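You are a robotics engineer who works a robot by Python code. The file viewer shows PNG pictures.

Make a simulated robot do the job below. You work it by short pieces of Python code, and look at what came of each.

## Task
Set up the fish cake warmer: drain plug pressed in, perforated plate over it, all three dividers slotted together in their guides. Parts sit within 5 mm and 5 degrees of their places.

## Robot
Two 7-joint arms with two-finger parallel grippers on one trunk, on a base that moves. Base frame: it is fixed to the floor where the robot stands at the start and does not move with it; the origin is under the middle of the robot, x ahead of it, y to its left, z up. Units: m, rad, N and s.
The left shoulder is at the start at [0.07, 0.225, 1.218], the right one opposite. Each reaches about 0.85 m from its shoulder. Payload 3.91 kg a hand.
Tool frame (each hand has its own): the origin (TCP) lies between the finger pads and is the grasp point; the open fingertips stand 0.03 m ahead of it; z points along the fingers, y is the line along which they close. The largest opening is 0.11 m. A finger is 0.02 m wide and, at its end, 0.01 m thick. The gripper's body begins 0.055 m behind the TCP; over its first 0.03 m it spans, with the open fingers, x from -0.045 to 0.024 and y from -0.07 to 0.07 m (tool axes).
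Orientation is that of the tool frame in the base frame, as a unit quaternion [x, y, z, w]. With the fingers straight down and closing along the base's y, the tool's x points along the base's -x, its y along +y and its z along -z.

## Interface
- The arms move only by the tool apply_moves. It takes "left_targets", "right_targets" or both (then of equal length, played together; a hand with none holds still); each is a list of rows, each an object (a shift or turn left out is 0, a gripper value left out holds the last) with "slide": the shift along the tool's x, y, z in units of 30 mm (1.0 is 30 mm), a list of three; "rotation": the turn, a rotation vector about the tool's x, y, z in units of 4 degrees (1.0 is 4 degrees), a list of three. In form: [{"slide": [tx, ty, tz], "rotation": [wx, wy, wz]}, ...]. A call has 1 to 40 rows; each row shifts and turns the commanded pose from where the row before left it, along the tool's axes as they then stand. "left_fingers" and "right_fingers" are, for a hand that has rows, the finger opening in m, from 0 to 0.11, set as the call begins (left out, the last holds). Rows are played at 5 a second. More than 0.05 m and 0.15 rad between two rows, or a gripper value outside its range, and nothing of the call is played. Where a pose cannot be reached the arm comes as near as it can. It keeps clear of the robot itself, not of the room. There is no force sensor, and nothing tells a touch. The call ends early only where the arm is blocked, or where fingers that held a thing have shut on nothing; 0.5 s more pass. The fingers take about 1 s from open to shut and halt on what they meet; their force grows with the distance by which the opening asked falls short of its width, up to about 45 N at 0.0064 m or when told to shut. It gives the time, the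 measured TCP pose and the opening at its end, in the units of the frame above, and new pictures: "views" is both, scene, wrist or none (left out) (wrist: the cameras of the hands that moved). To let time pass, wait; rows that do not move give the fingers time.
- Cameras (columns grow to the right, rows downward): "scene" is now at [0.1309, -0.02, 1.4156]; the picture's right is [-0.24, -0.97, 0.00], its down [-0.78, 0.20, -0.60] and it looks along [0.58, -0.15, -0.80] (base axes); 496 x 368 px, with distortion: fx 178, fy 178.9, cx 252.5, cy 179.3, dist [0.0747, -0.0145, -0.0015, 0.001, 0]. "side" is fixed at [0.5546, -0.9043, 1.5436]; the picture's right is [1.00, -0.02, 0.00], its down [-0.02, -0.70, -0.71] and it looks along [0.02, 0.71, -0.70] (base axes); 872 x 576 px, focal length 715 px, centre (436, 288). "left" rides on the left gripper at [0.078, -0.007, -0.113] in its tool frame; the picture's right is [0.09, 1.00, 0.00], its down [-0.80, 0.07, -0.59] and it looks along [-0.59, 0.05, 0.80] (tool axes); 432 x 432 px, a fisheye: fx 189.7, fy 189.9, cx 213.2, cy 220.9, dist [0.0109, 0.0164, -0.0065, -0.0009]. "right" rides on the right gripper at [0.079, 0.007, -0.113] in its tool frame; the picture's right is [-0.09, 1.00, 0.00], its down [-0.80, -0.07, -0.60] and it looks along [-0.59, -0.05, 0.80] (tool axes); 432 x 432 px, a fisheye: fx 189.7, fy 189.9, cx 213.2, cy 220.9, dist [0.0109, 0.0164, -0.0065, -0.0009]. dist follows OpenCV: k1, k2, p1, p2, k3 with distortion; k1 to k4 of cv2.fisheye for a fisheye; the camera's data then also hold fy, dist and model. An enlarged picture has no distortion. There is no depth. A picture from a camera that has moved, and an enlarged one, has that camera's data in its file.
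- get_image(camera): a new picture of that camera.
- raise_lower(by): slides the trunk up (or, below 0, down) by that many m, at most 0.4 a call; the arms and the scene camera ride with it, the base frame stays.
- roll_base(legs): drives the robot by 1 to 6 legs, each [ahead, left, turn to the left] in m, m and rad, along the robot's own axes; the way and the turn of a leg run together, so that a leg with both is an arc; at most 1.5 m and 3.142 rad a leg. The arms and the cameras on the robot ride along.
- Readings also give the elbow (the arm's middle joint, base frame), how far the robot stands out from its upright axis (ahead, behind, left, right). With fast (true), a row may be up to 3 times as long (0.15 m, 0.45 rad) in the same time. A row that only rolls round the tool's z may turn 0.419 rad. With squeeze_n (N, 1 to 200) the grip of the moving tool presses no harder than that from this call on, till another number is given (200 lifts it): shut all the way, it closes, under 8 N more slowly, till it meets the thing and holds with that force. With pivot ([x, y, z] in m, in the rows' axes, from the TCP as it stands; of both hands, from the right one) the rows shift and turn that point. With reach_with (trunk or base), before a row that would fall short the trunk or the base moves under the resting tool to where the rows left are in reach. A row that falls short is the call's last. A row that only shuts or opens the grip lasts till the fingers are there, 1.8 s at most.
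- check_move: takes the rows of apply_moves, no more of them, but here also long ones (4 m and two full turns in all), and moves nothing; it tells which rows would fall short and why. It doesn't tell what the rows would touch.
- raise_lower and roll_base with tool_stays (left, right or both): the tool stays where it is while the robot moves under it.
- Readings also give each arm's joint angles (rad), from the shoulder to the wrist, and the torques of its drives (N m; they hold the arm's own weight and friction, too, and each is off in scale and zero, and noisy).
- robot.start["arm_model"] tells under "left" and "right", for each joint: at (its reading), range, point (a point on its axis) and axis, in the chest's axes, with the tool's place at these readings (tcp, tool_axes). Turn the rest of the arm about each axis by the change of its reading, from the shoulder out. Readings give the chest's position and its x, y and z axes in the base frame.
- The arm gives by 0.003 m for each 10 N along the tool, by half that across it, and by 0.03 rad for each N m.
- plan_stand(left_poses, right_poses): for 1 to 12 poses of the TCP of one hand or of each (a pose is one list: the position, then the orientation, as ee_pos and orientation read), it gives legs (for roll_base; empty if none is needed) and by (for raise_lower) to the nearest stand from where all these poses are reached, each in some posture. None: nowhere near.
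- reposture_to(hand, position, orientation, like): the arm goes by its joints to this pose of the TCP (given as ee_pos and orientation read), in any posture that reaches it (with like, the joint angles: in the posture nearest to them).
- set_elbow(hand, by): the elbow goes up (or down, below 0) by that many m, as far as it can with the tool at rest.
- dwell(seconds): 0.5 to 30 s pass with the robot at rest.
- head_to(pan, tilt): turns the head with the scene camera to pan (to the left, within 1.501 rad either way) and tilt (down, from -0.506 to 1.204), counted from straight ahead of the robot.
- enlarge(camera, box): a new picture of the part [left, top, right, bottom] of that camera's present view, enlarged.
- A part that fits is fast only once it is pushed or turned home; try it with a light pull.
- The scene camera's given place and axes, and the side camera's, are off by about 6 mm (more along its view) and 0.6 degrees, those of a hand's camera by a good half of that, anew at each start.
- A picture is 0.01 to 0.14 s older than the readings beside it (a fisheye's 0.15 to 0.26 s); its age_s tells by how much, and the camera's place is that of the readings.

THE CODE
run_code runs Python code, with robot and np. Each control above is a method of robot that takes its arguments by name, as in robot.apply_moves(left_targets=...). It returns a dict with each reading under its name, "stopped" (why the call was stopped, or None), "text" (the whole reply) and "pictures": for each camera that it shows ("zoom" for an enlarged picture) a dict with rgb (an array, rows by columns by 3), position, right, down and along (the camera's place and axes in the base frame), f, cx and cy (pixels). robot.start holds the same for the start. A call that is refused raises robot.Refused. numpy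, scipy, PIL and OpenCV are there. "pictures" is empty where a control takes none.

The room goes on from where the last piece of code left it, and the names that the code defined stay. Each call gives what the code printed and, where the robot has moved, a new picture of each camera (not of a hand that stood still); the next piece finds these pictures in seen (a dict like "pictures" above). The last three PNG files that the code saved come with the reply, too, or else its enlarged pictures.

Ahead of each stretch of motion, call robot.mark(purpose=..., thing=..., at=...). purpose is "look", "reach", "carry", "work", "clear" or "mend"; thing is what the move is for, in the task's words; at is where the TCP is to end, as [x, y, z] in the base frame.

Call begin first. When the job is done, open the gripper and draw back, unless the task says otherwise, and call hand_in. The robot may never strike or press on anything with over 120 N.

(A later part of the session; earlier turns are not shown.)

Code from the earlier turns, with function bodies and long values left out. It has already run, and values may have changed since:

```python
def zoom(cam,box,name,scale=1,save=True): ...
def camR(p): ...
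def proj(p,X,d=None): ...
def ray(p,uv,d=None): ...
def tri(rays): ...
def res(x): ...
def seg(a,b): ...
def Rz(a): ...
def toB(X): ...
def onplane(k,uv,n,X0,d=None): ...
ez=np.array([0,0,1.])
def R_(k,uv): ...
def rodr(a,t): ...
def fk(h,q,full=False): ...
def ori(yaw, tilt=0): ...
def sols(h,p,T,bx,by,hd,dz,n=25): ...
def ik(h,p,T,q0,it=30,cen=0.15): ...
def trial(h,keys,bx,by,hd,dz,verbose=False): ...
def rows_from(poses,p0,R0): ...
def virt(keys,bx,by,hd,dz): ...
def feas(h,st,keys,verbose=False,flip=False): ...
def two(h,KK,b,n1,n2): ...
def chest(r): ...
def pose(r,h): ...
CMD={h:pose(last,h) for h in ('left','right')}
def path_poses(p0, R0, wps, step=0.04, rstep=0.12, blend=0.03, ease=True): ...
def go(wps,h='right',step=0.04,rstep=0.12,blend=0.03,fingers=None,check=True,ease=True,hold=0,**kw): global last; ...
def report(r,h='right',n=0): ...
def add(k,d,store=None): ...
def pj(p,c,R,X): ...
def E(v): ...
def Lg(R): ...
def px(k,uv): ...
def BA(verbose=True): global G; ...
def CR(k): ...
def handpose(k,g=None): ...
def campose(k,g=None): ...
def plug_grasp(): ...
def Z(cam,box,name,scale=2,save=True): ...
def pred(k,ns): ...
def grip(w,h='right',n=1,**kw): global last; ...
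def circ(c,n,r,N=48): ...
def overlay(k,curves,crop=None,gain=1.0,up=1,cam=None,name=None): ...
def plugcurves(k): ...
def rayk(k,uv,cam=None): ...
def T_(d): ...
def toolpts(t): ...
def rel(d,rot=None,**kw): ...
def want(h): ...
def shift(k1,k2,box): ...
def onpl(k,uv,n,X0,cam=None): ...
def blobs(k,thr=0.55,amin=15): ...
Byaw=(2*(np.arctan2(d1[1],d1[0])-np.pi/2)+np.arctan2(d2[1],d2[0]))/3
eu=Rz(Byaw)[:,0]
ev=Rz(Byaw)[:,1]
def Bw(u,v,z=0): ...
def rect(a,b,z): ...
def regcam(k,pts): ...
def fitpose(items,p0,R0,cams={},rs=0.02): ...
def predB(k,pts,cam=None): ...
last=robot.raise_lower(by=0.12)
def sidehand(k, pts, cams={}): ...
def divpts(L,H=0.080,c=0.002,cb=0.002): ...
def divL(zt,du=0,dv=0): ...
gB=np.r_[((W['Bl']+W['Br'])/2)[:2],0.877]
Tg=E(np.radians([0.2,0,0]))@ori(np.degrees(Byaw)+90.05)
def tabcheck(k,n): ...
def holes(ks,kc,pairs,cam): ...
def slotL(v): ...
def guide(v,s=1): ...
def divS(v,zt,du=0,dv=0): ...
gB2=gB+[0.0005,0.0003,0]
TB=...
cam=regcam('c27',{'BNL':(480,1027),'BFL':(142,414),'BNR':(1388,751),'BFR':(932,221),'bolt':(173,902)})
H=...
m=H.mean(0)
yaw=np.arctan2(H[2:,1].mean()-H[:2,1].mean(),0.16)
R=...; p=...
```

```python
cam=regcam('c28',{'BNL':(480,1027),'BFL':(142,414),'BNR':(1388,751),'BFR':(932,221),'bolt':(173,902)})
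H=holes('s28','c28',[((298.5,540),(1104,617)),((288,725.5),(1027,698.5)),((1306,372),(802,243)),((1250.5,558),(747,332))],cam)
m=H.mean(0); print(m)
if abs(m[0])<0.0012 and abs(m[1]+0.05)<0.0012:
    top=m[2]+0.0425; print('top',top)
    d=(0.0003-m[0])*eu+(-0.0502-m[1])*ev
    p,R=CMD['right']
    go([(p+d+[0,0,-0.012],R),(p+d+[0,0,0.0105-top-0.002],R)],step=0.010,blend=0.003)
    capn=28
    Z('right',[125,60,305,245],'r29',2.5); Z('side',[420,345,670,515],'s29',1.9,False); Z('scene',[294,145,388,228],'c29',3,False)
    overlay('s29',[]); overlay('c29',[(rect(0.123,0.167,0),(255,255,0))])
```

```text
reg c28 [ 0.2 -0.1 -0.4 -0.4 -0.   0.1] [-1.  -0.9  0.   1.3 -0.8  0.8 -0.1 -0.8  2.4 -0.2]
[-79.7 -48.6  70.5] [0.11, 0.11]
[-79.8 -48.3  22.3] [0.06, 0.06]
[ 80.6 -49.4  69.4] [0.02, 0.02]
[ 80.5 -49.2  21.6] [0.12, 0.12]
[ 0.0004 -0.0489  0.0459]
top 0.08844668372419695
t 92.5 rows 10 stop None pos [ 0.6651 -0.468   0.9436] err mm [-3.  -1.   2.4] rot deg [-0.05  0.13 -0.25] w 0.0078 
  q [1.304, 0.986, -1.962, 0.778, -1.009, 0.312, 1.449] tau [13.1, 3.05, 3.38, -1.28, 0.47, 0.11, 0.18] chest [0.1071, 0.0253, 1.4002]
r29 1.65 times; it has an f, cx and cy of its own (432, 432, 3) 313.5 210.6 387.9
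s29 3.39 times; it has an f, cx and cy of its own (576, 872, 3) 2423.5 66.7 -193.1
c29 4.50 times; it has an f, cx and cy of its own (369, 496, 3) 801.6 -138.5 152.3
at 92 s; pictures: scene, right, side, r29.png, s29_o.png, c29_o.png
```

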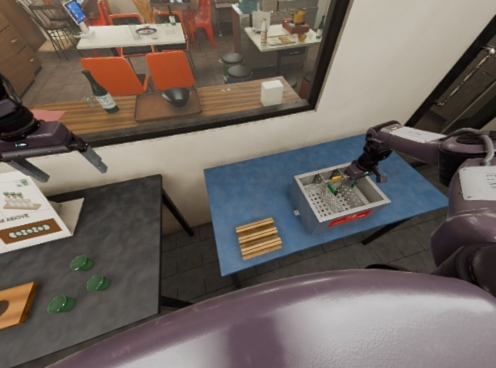

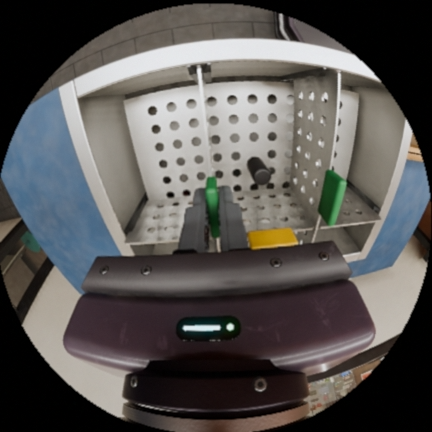

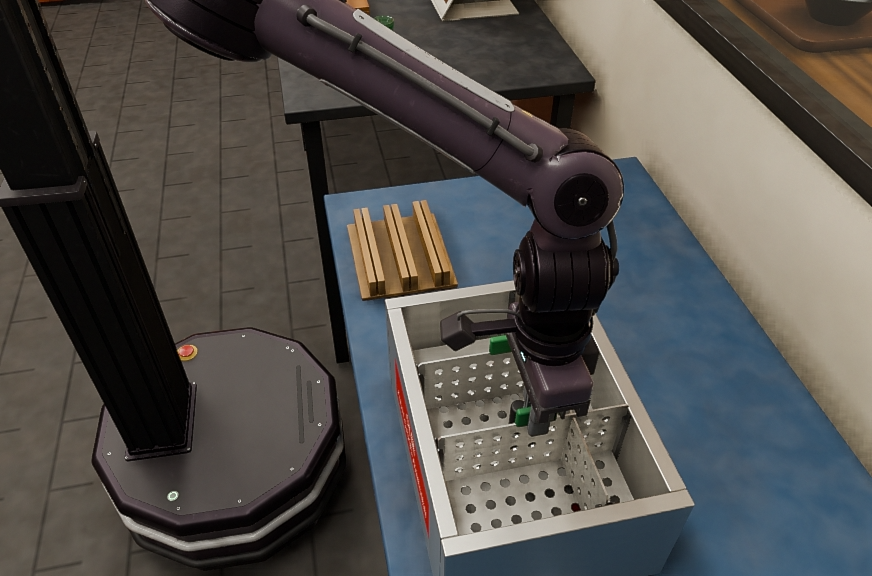

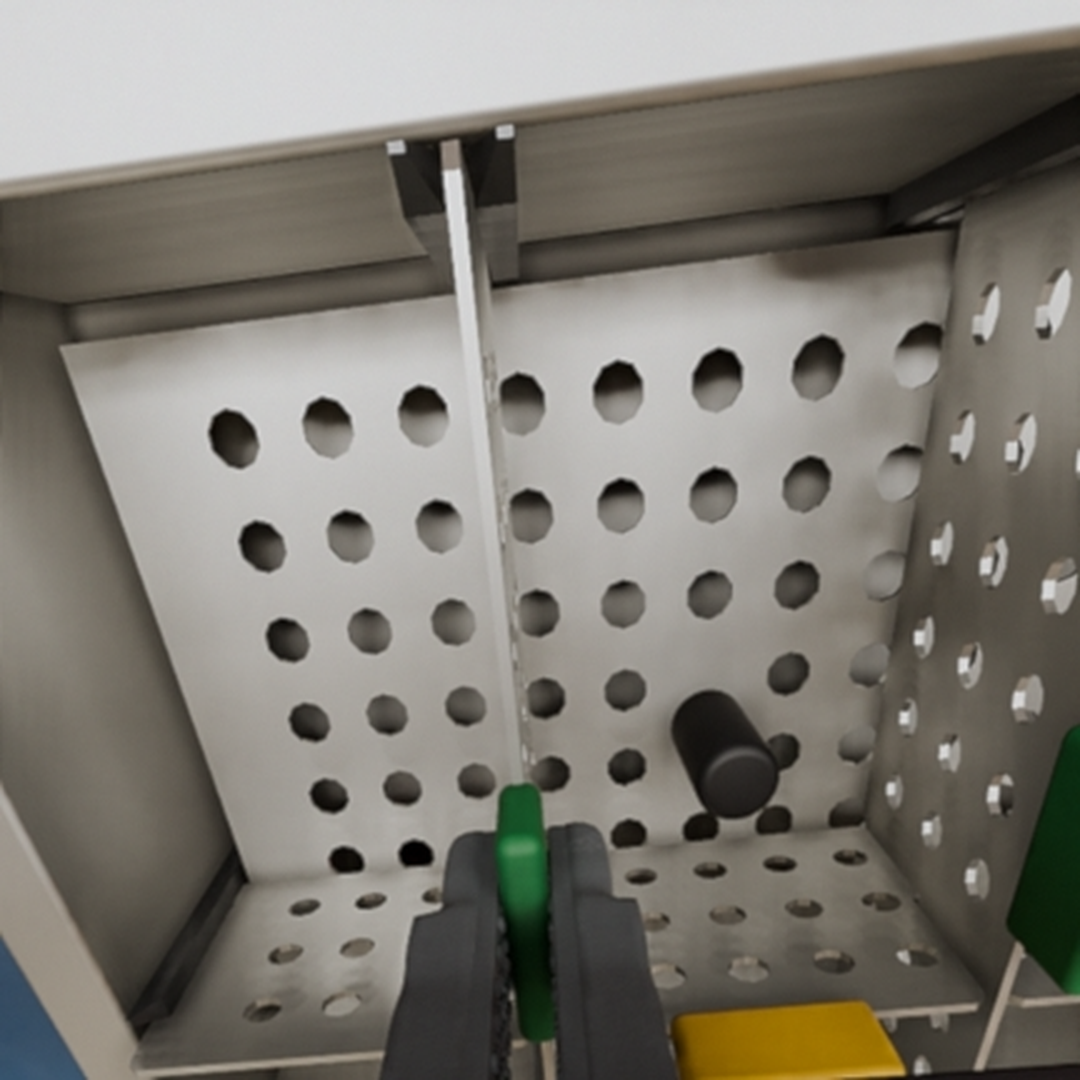

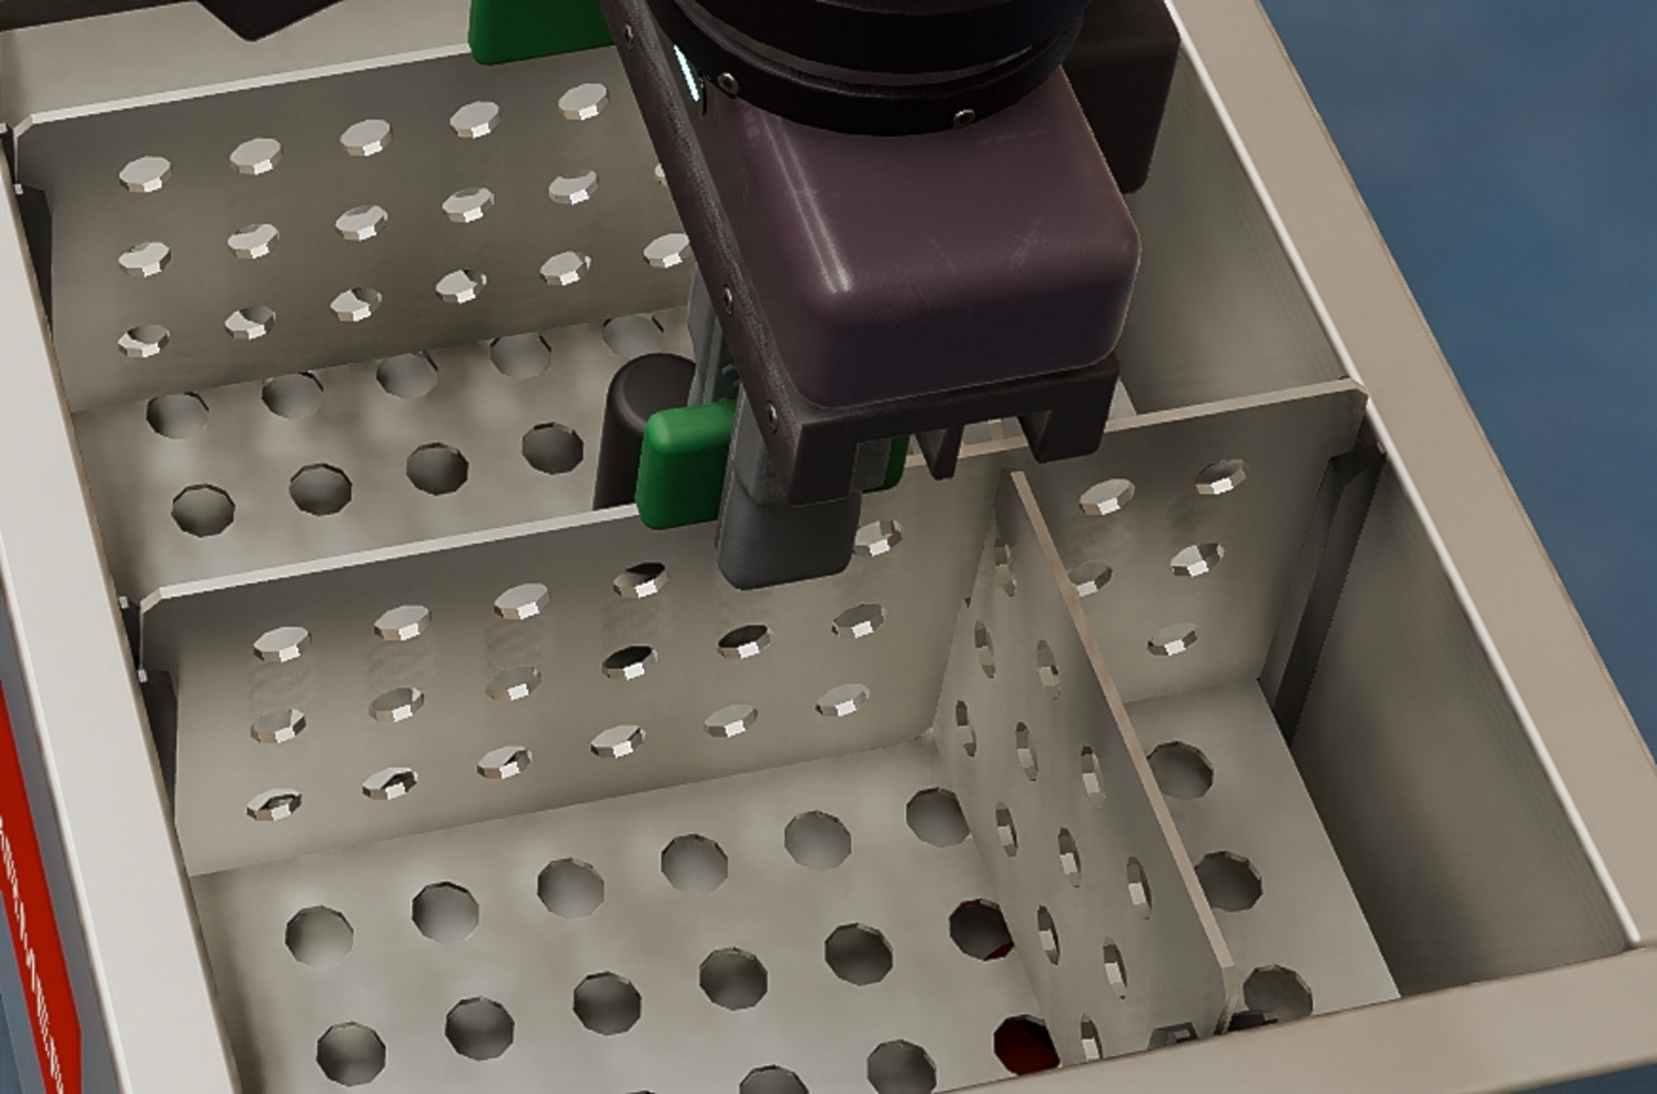

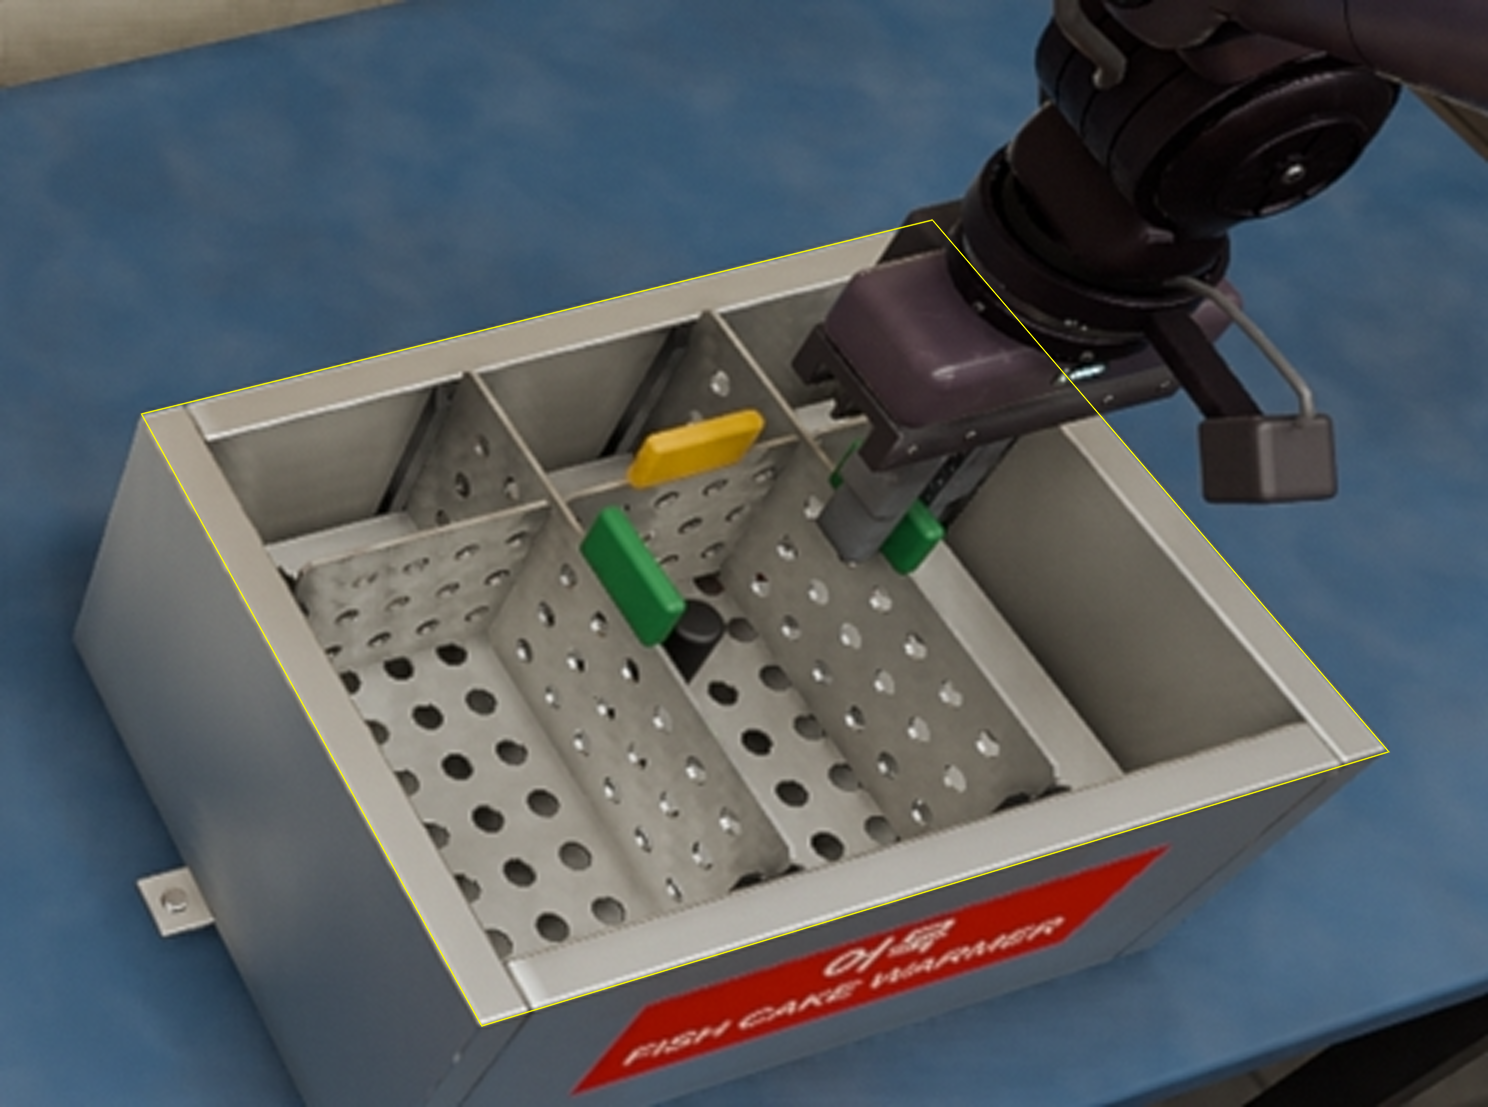

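```python
p,R=CMD['right']
end=np.array([0.56,-0.25,1.10])
robot.mark(purpose='clear',thing='second short divider',at=[float(a) for a in end])
grip(0.045)
go([([p[0],p[1],1.05],R),(end,R)],blend=0.04,step=0.04)
capn=29
Z('side',[375,265,705,560],'s30',1.9,False); Z('scene',[294,150,392,232],'c30',3,False)
def plate_holes(): return [(circ(Bw(u,v,-0.0735),ez,0.006),(0,255,255)) for u,v in [(-0.055,-0.09),(0.011,-0.09),(-0.055,0.086),(-0.033,-0.002),(0.011,0.086)]]
overlay('s30',[(divL(0.011,-0.0012)[1:5],(0,255,0)),(divS(0.05,0.011,0,-0.0012)[1:5],(0,255,0)),(divS(-0.05,0.011,0,-0.0012)[1:5],(0,255,0))]+plate_holes())
overlay('c30',[(rect(0.123,0.167,0),(255,255,0)),(divL(0.011,-0.0012)[1:5],(0,255,0)),(divS(0.05,0.011,0,0.0012)[1:5],(0,255,0)),(divS(-0.05,0.011,0,0.0012)[1:5],(0,255,0))]+plate_holes())
```

```text
t 93.4 rows 0 stop None pos [ 0.6654 -0.4656  0.9396] err mm [-2.7  1.4 -1.6] rot deg [ 0.07  0.14 -0.25] w 0.0448 
  q [1.297, 0.986, -1.96, 0.778, -1.004, 0.312, 1.452] tau [14.62, 3.1, 3.72, -2.98, 0.04, 0.04, 0.18] chest [0.1075, 0.0252, 1.3999]
t 96.7 rows 11 stop None pos [ 0.5593 -0.2515  1.099 ] err mm [-0.7 -1.5 -1. ] rot deg [-0.05  0.13 -0.25] w 0.0448 
  q [1.731, 1.286, -1.869, 1.976, -1.415, -0.014, 2.218] tau [10.46, -1.58, 6.65, 0.06, 0.03, -0.06, 0.09] chest [0.1082, 0.0256, 1.3987]
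s30 1.95 times; it has an f, cx and cy of its own (576, 872, 3) 1396.6 232.9 44.9
c30 4.56 times; it has an f, cx and cy of its own (369, 496, 3) 810.8 -151.2 131.8
at 97 s; pictures: scene, right, side, s30_o.png, c30_o.png
```

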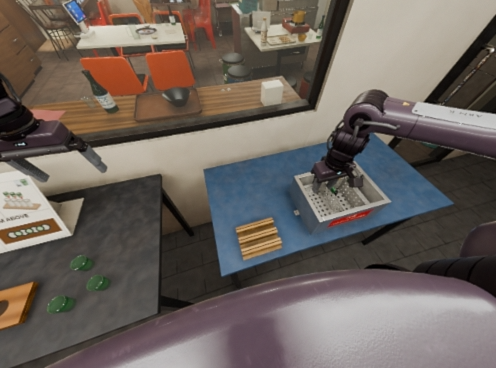

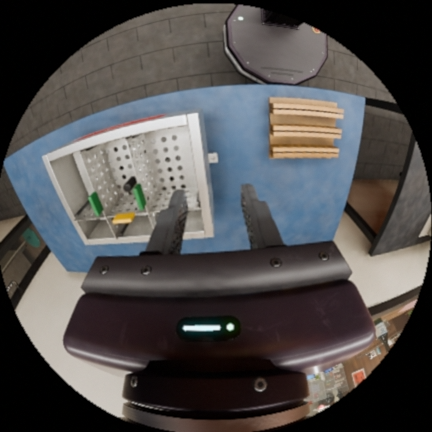

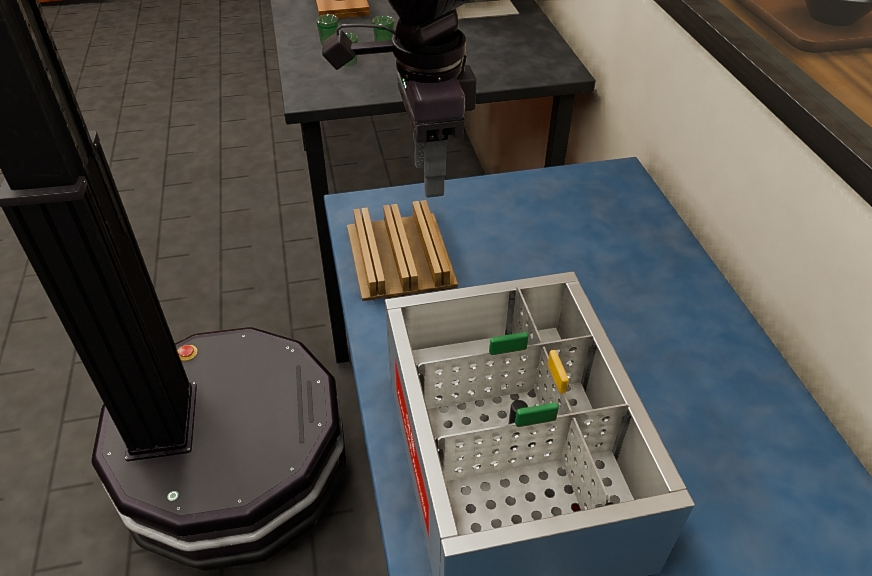

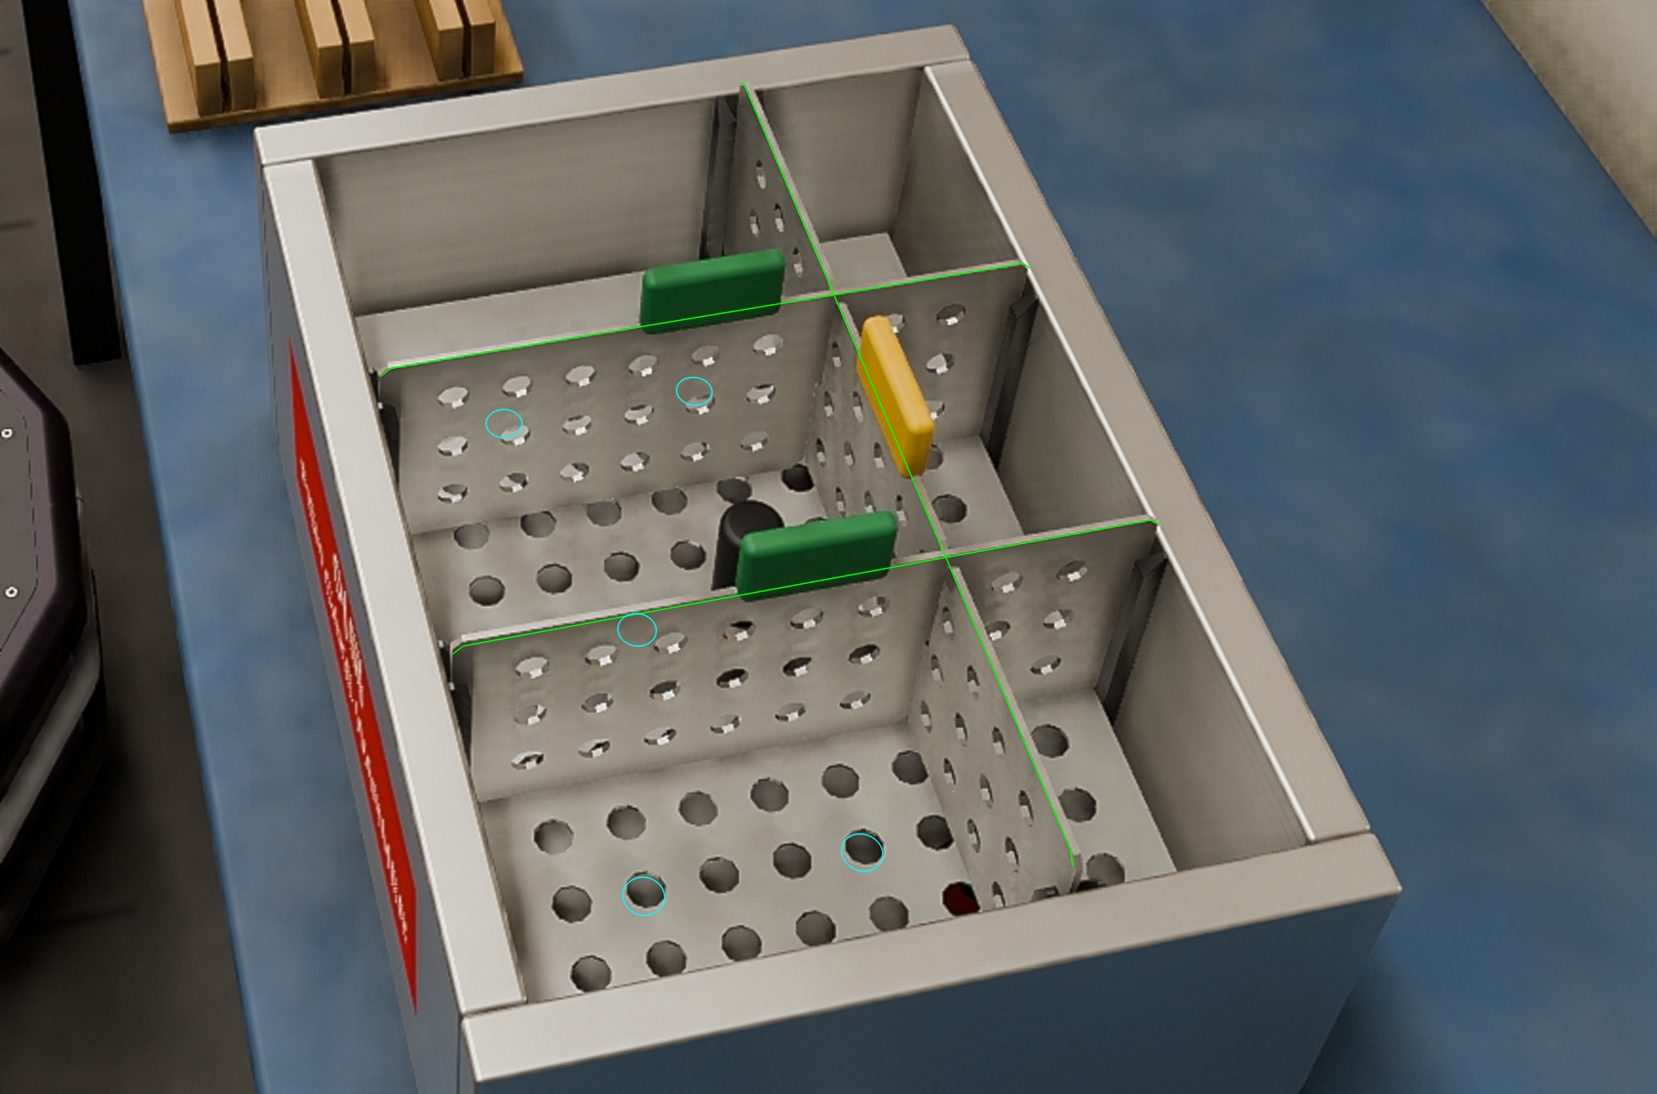

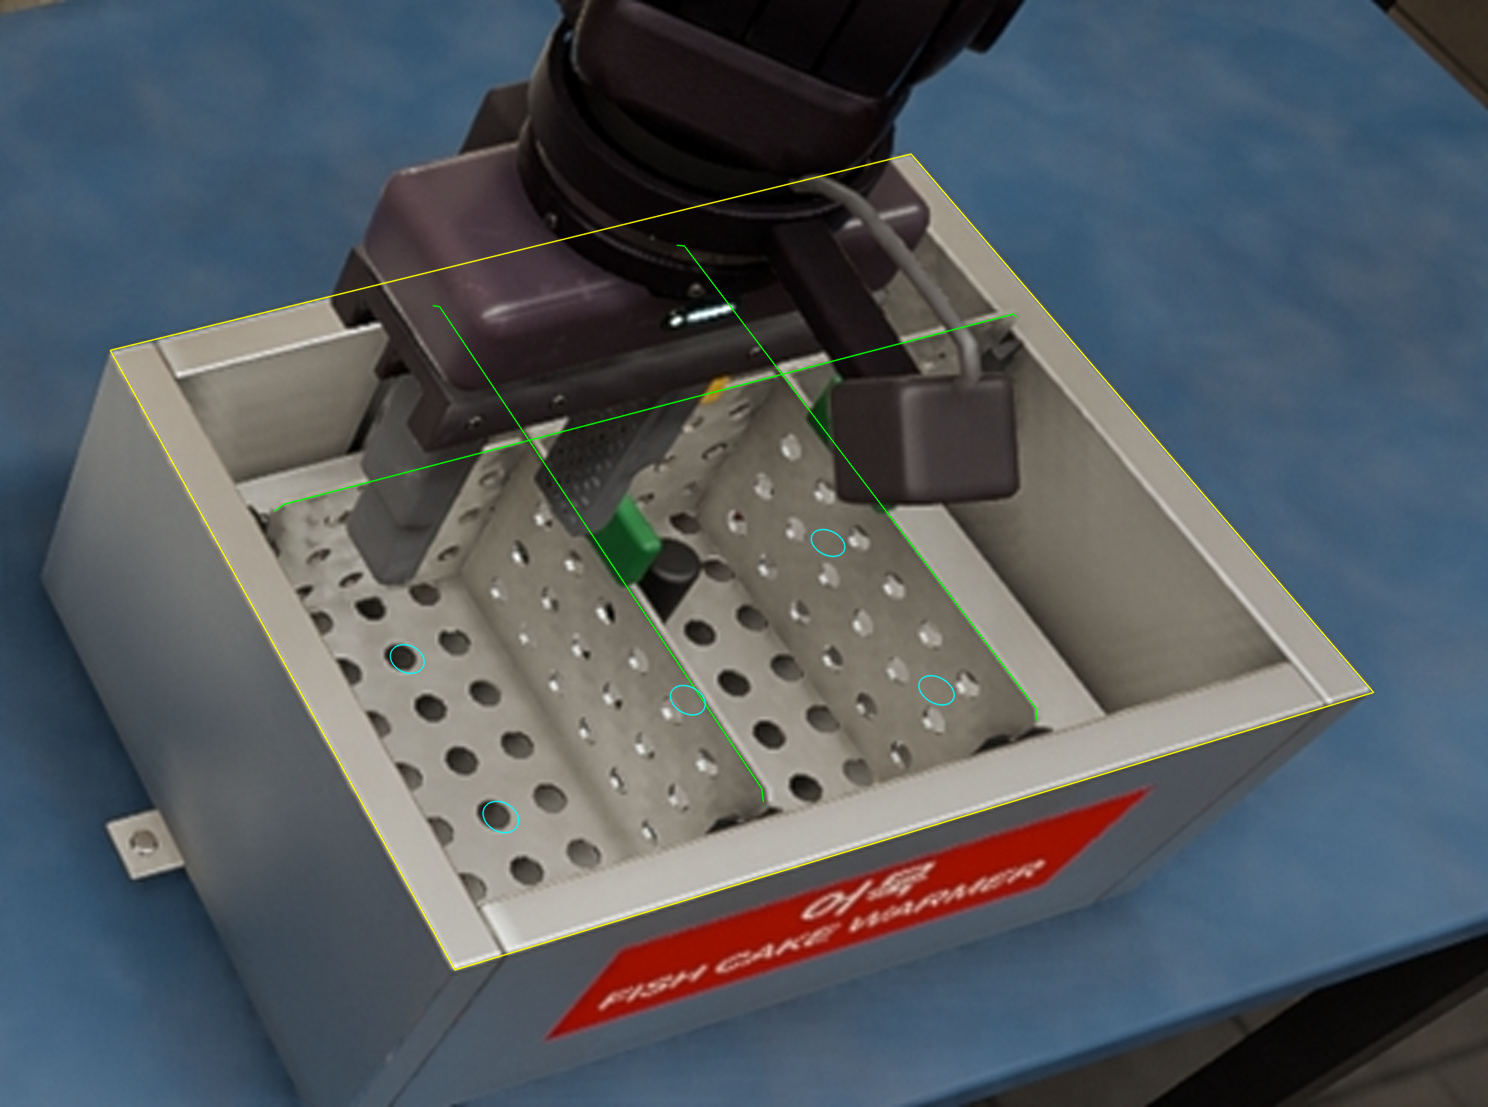

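Request:
hand_in()

```text
Handed in.
```

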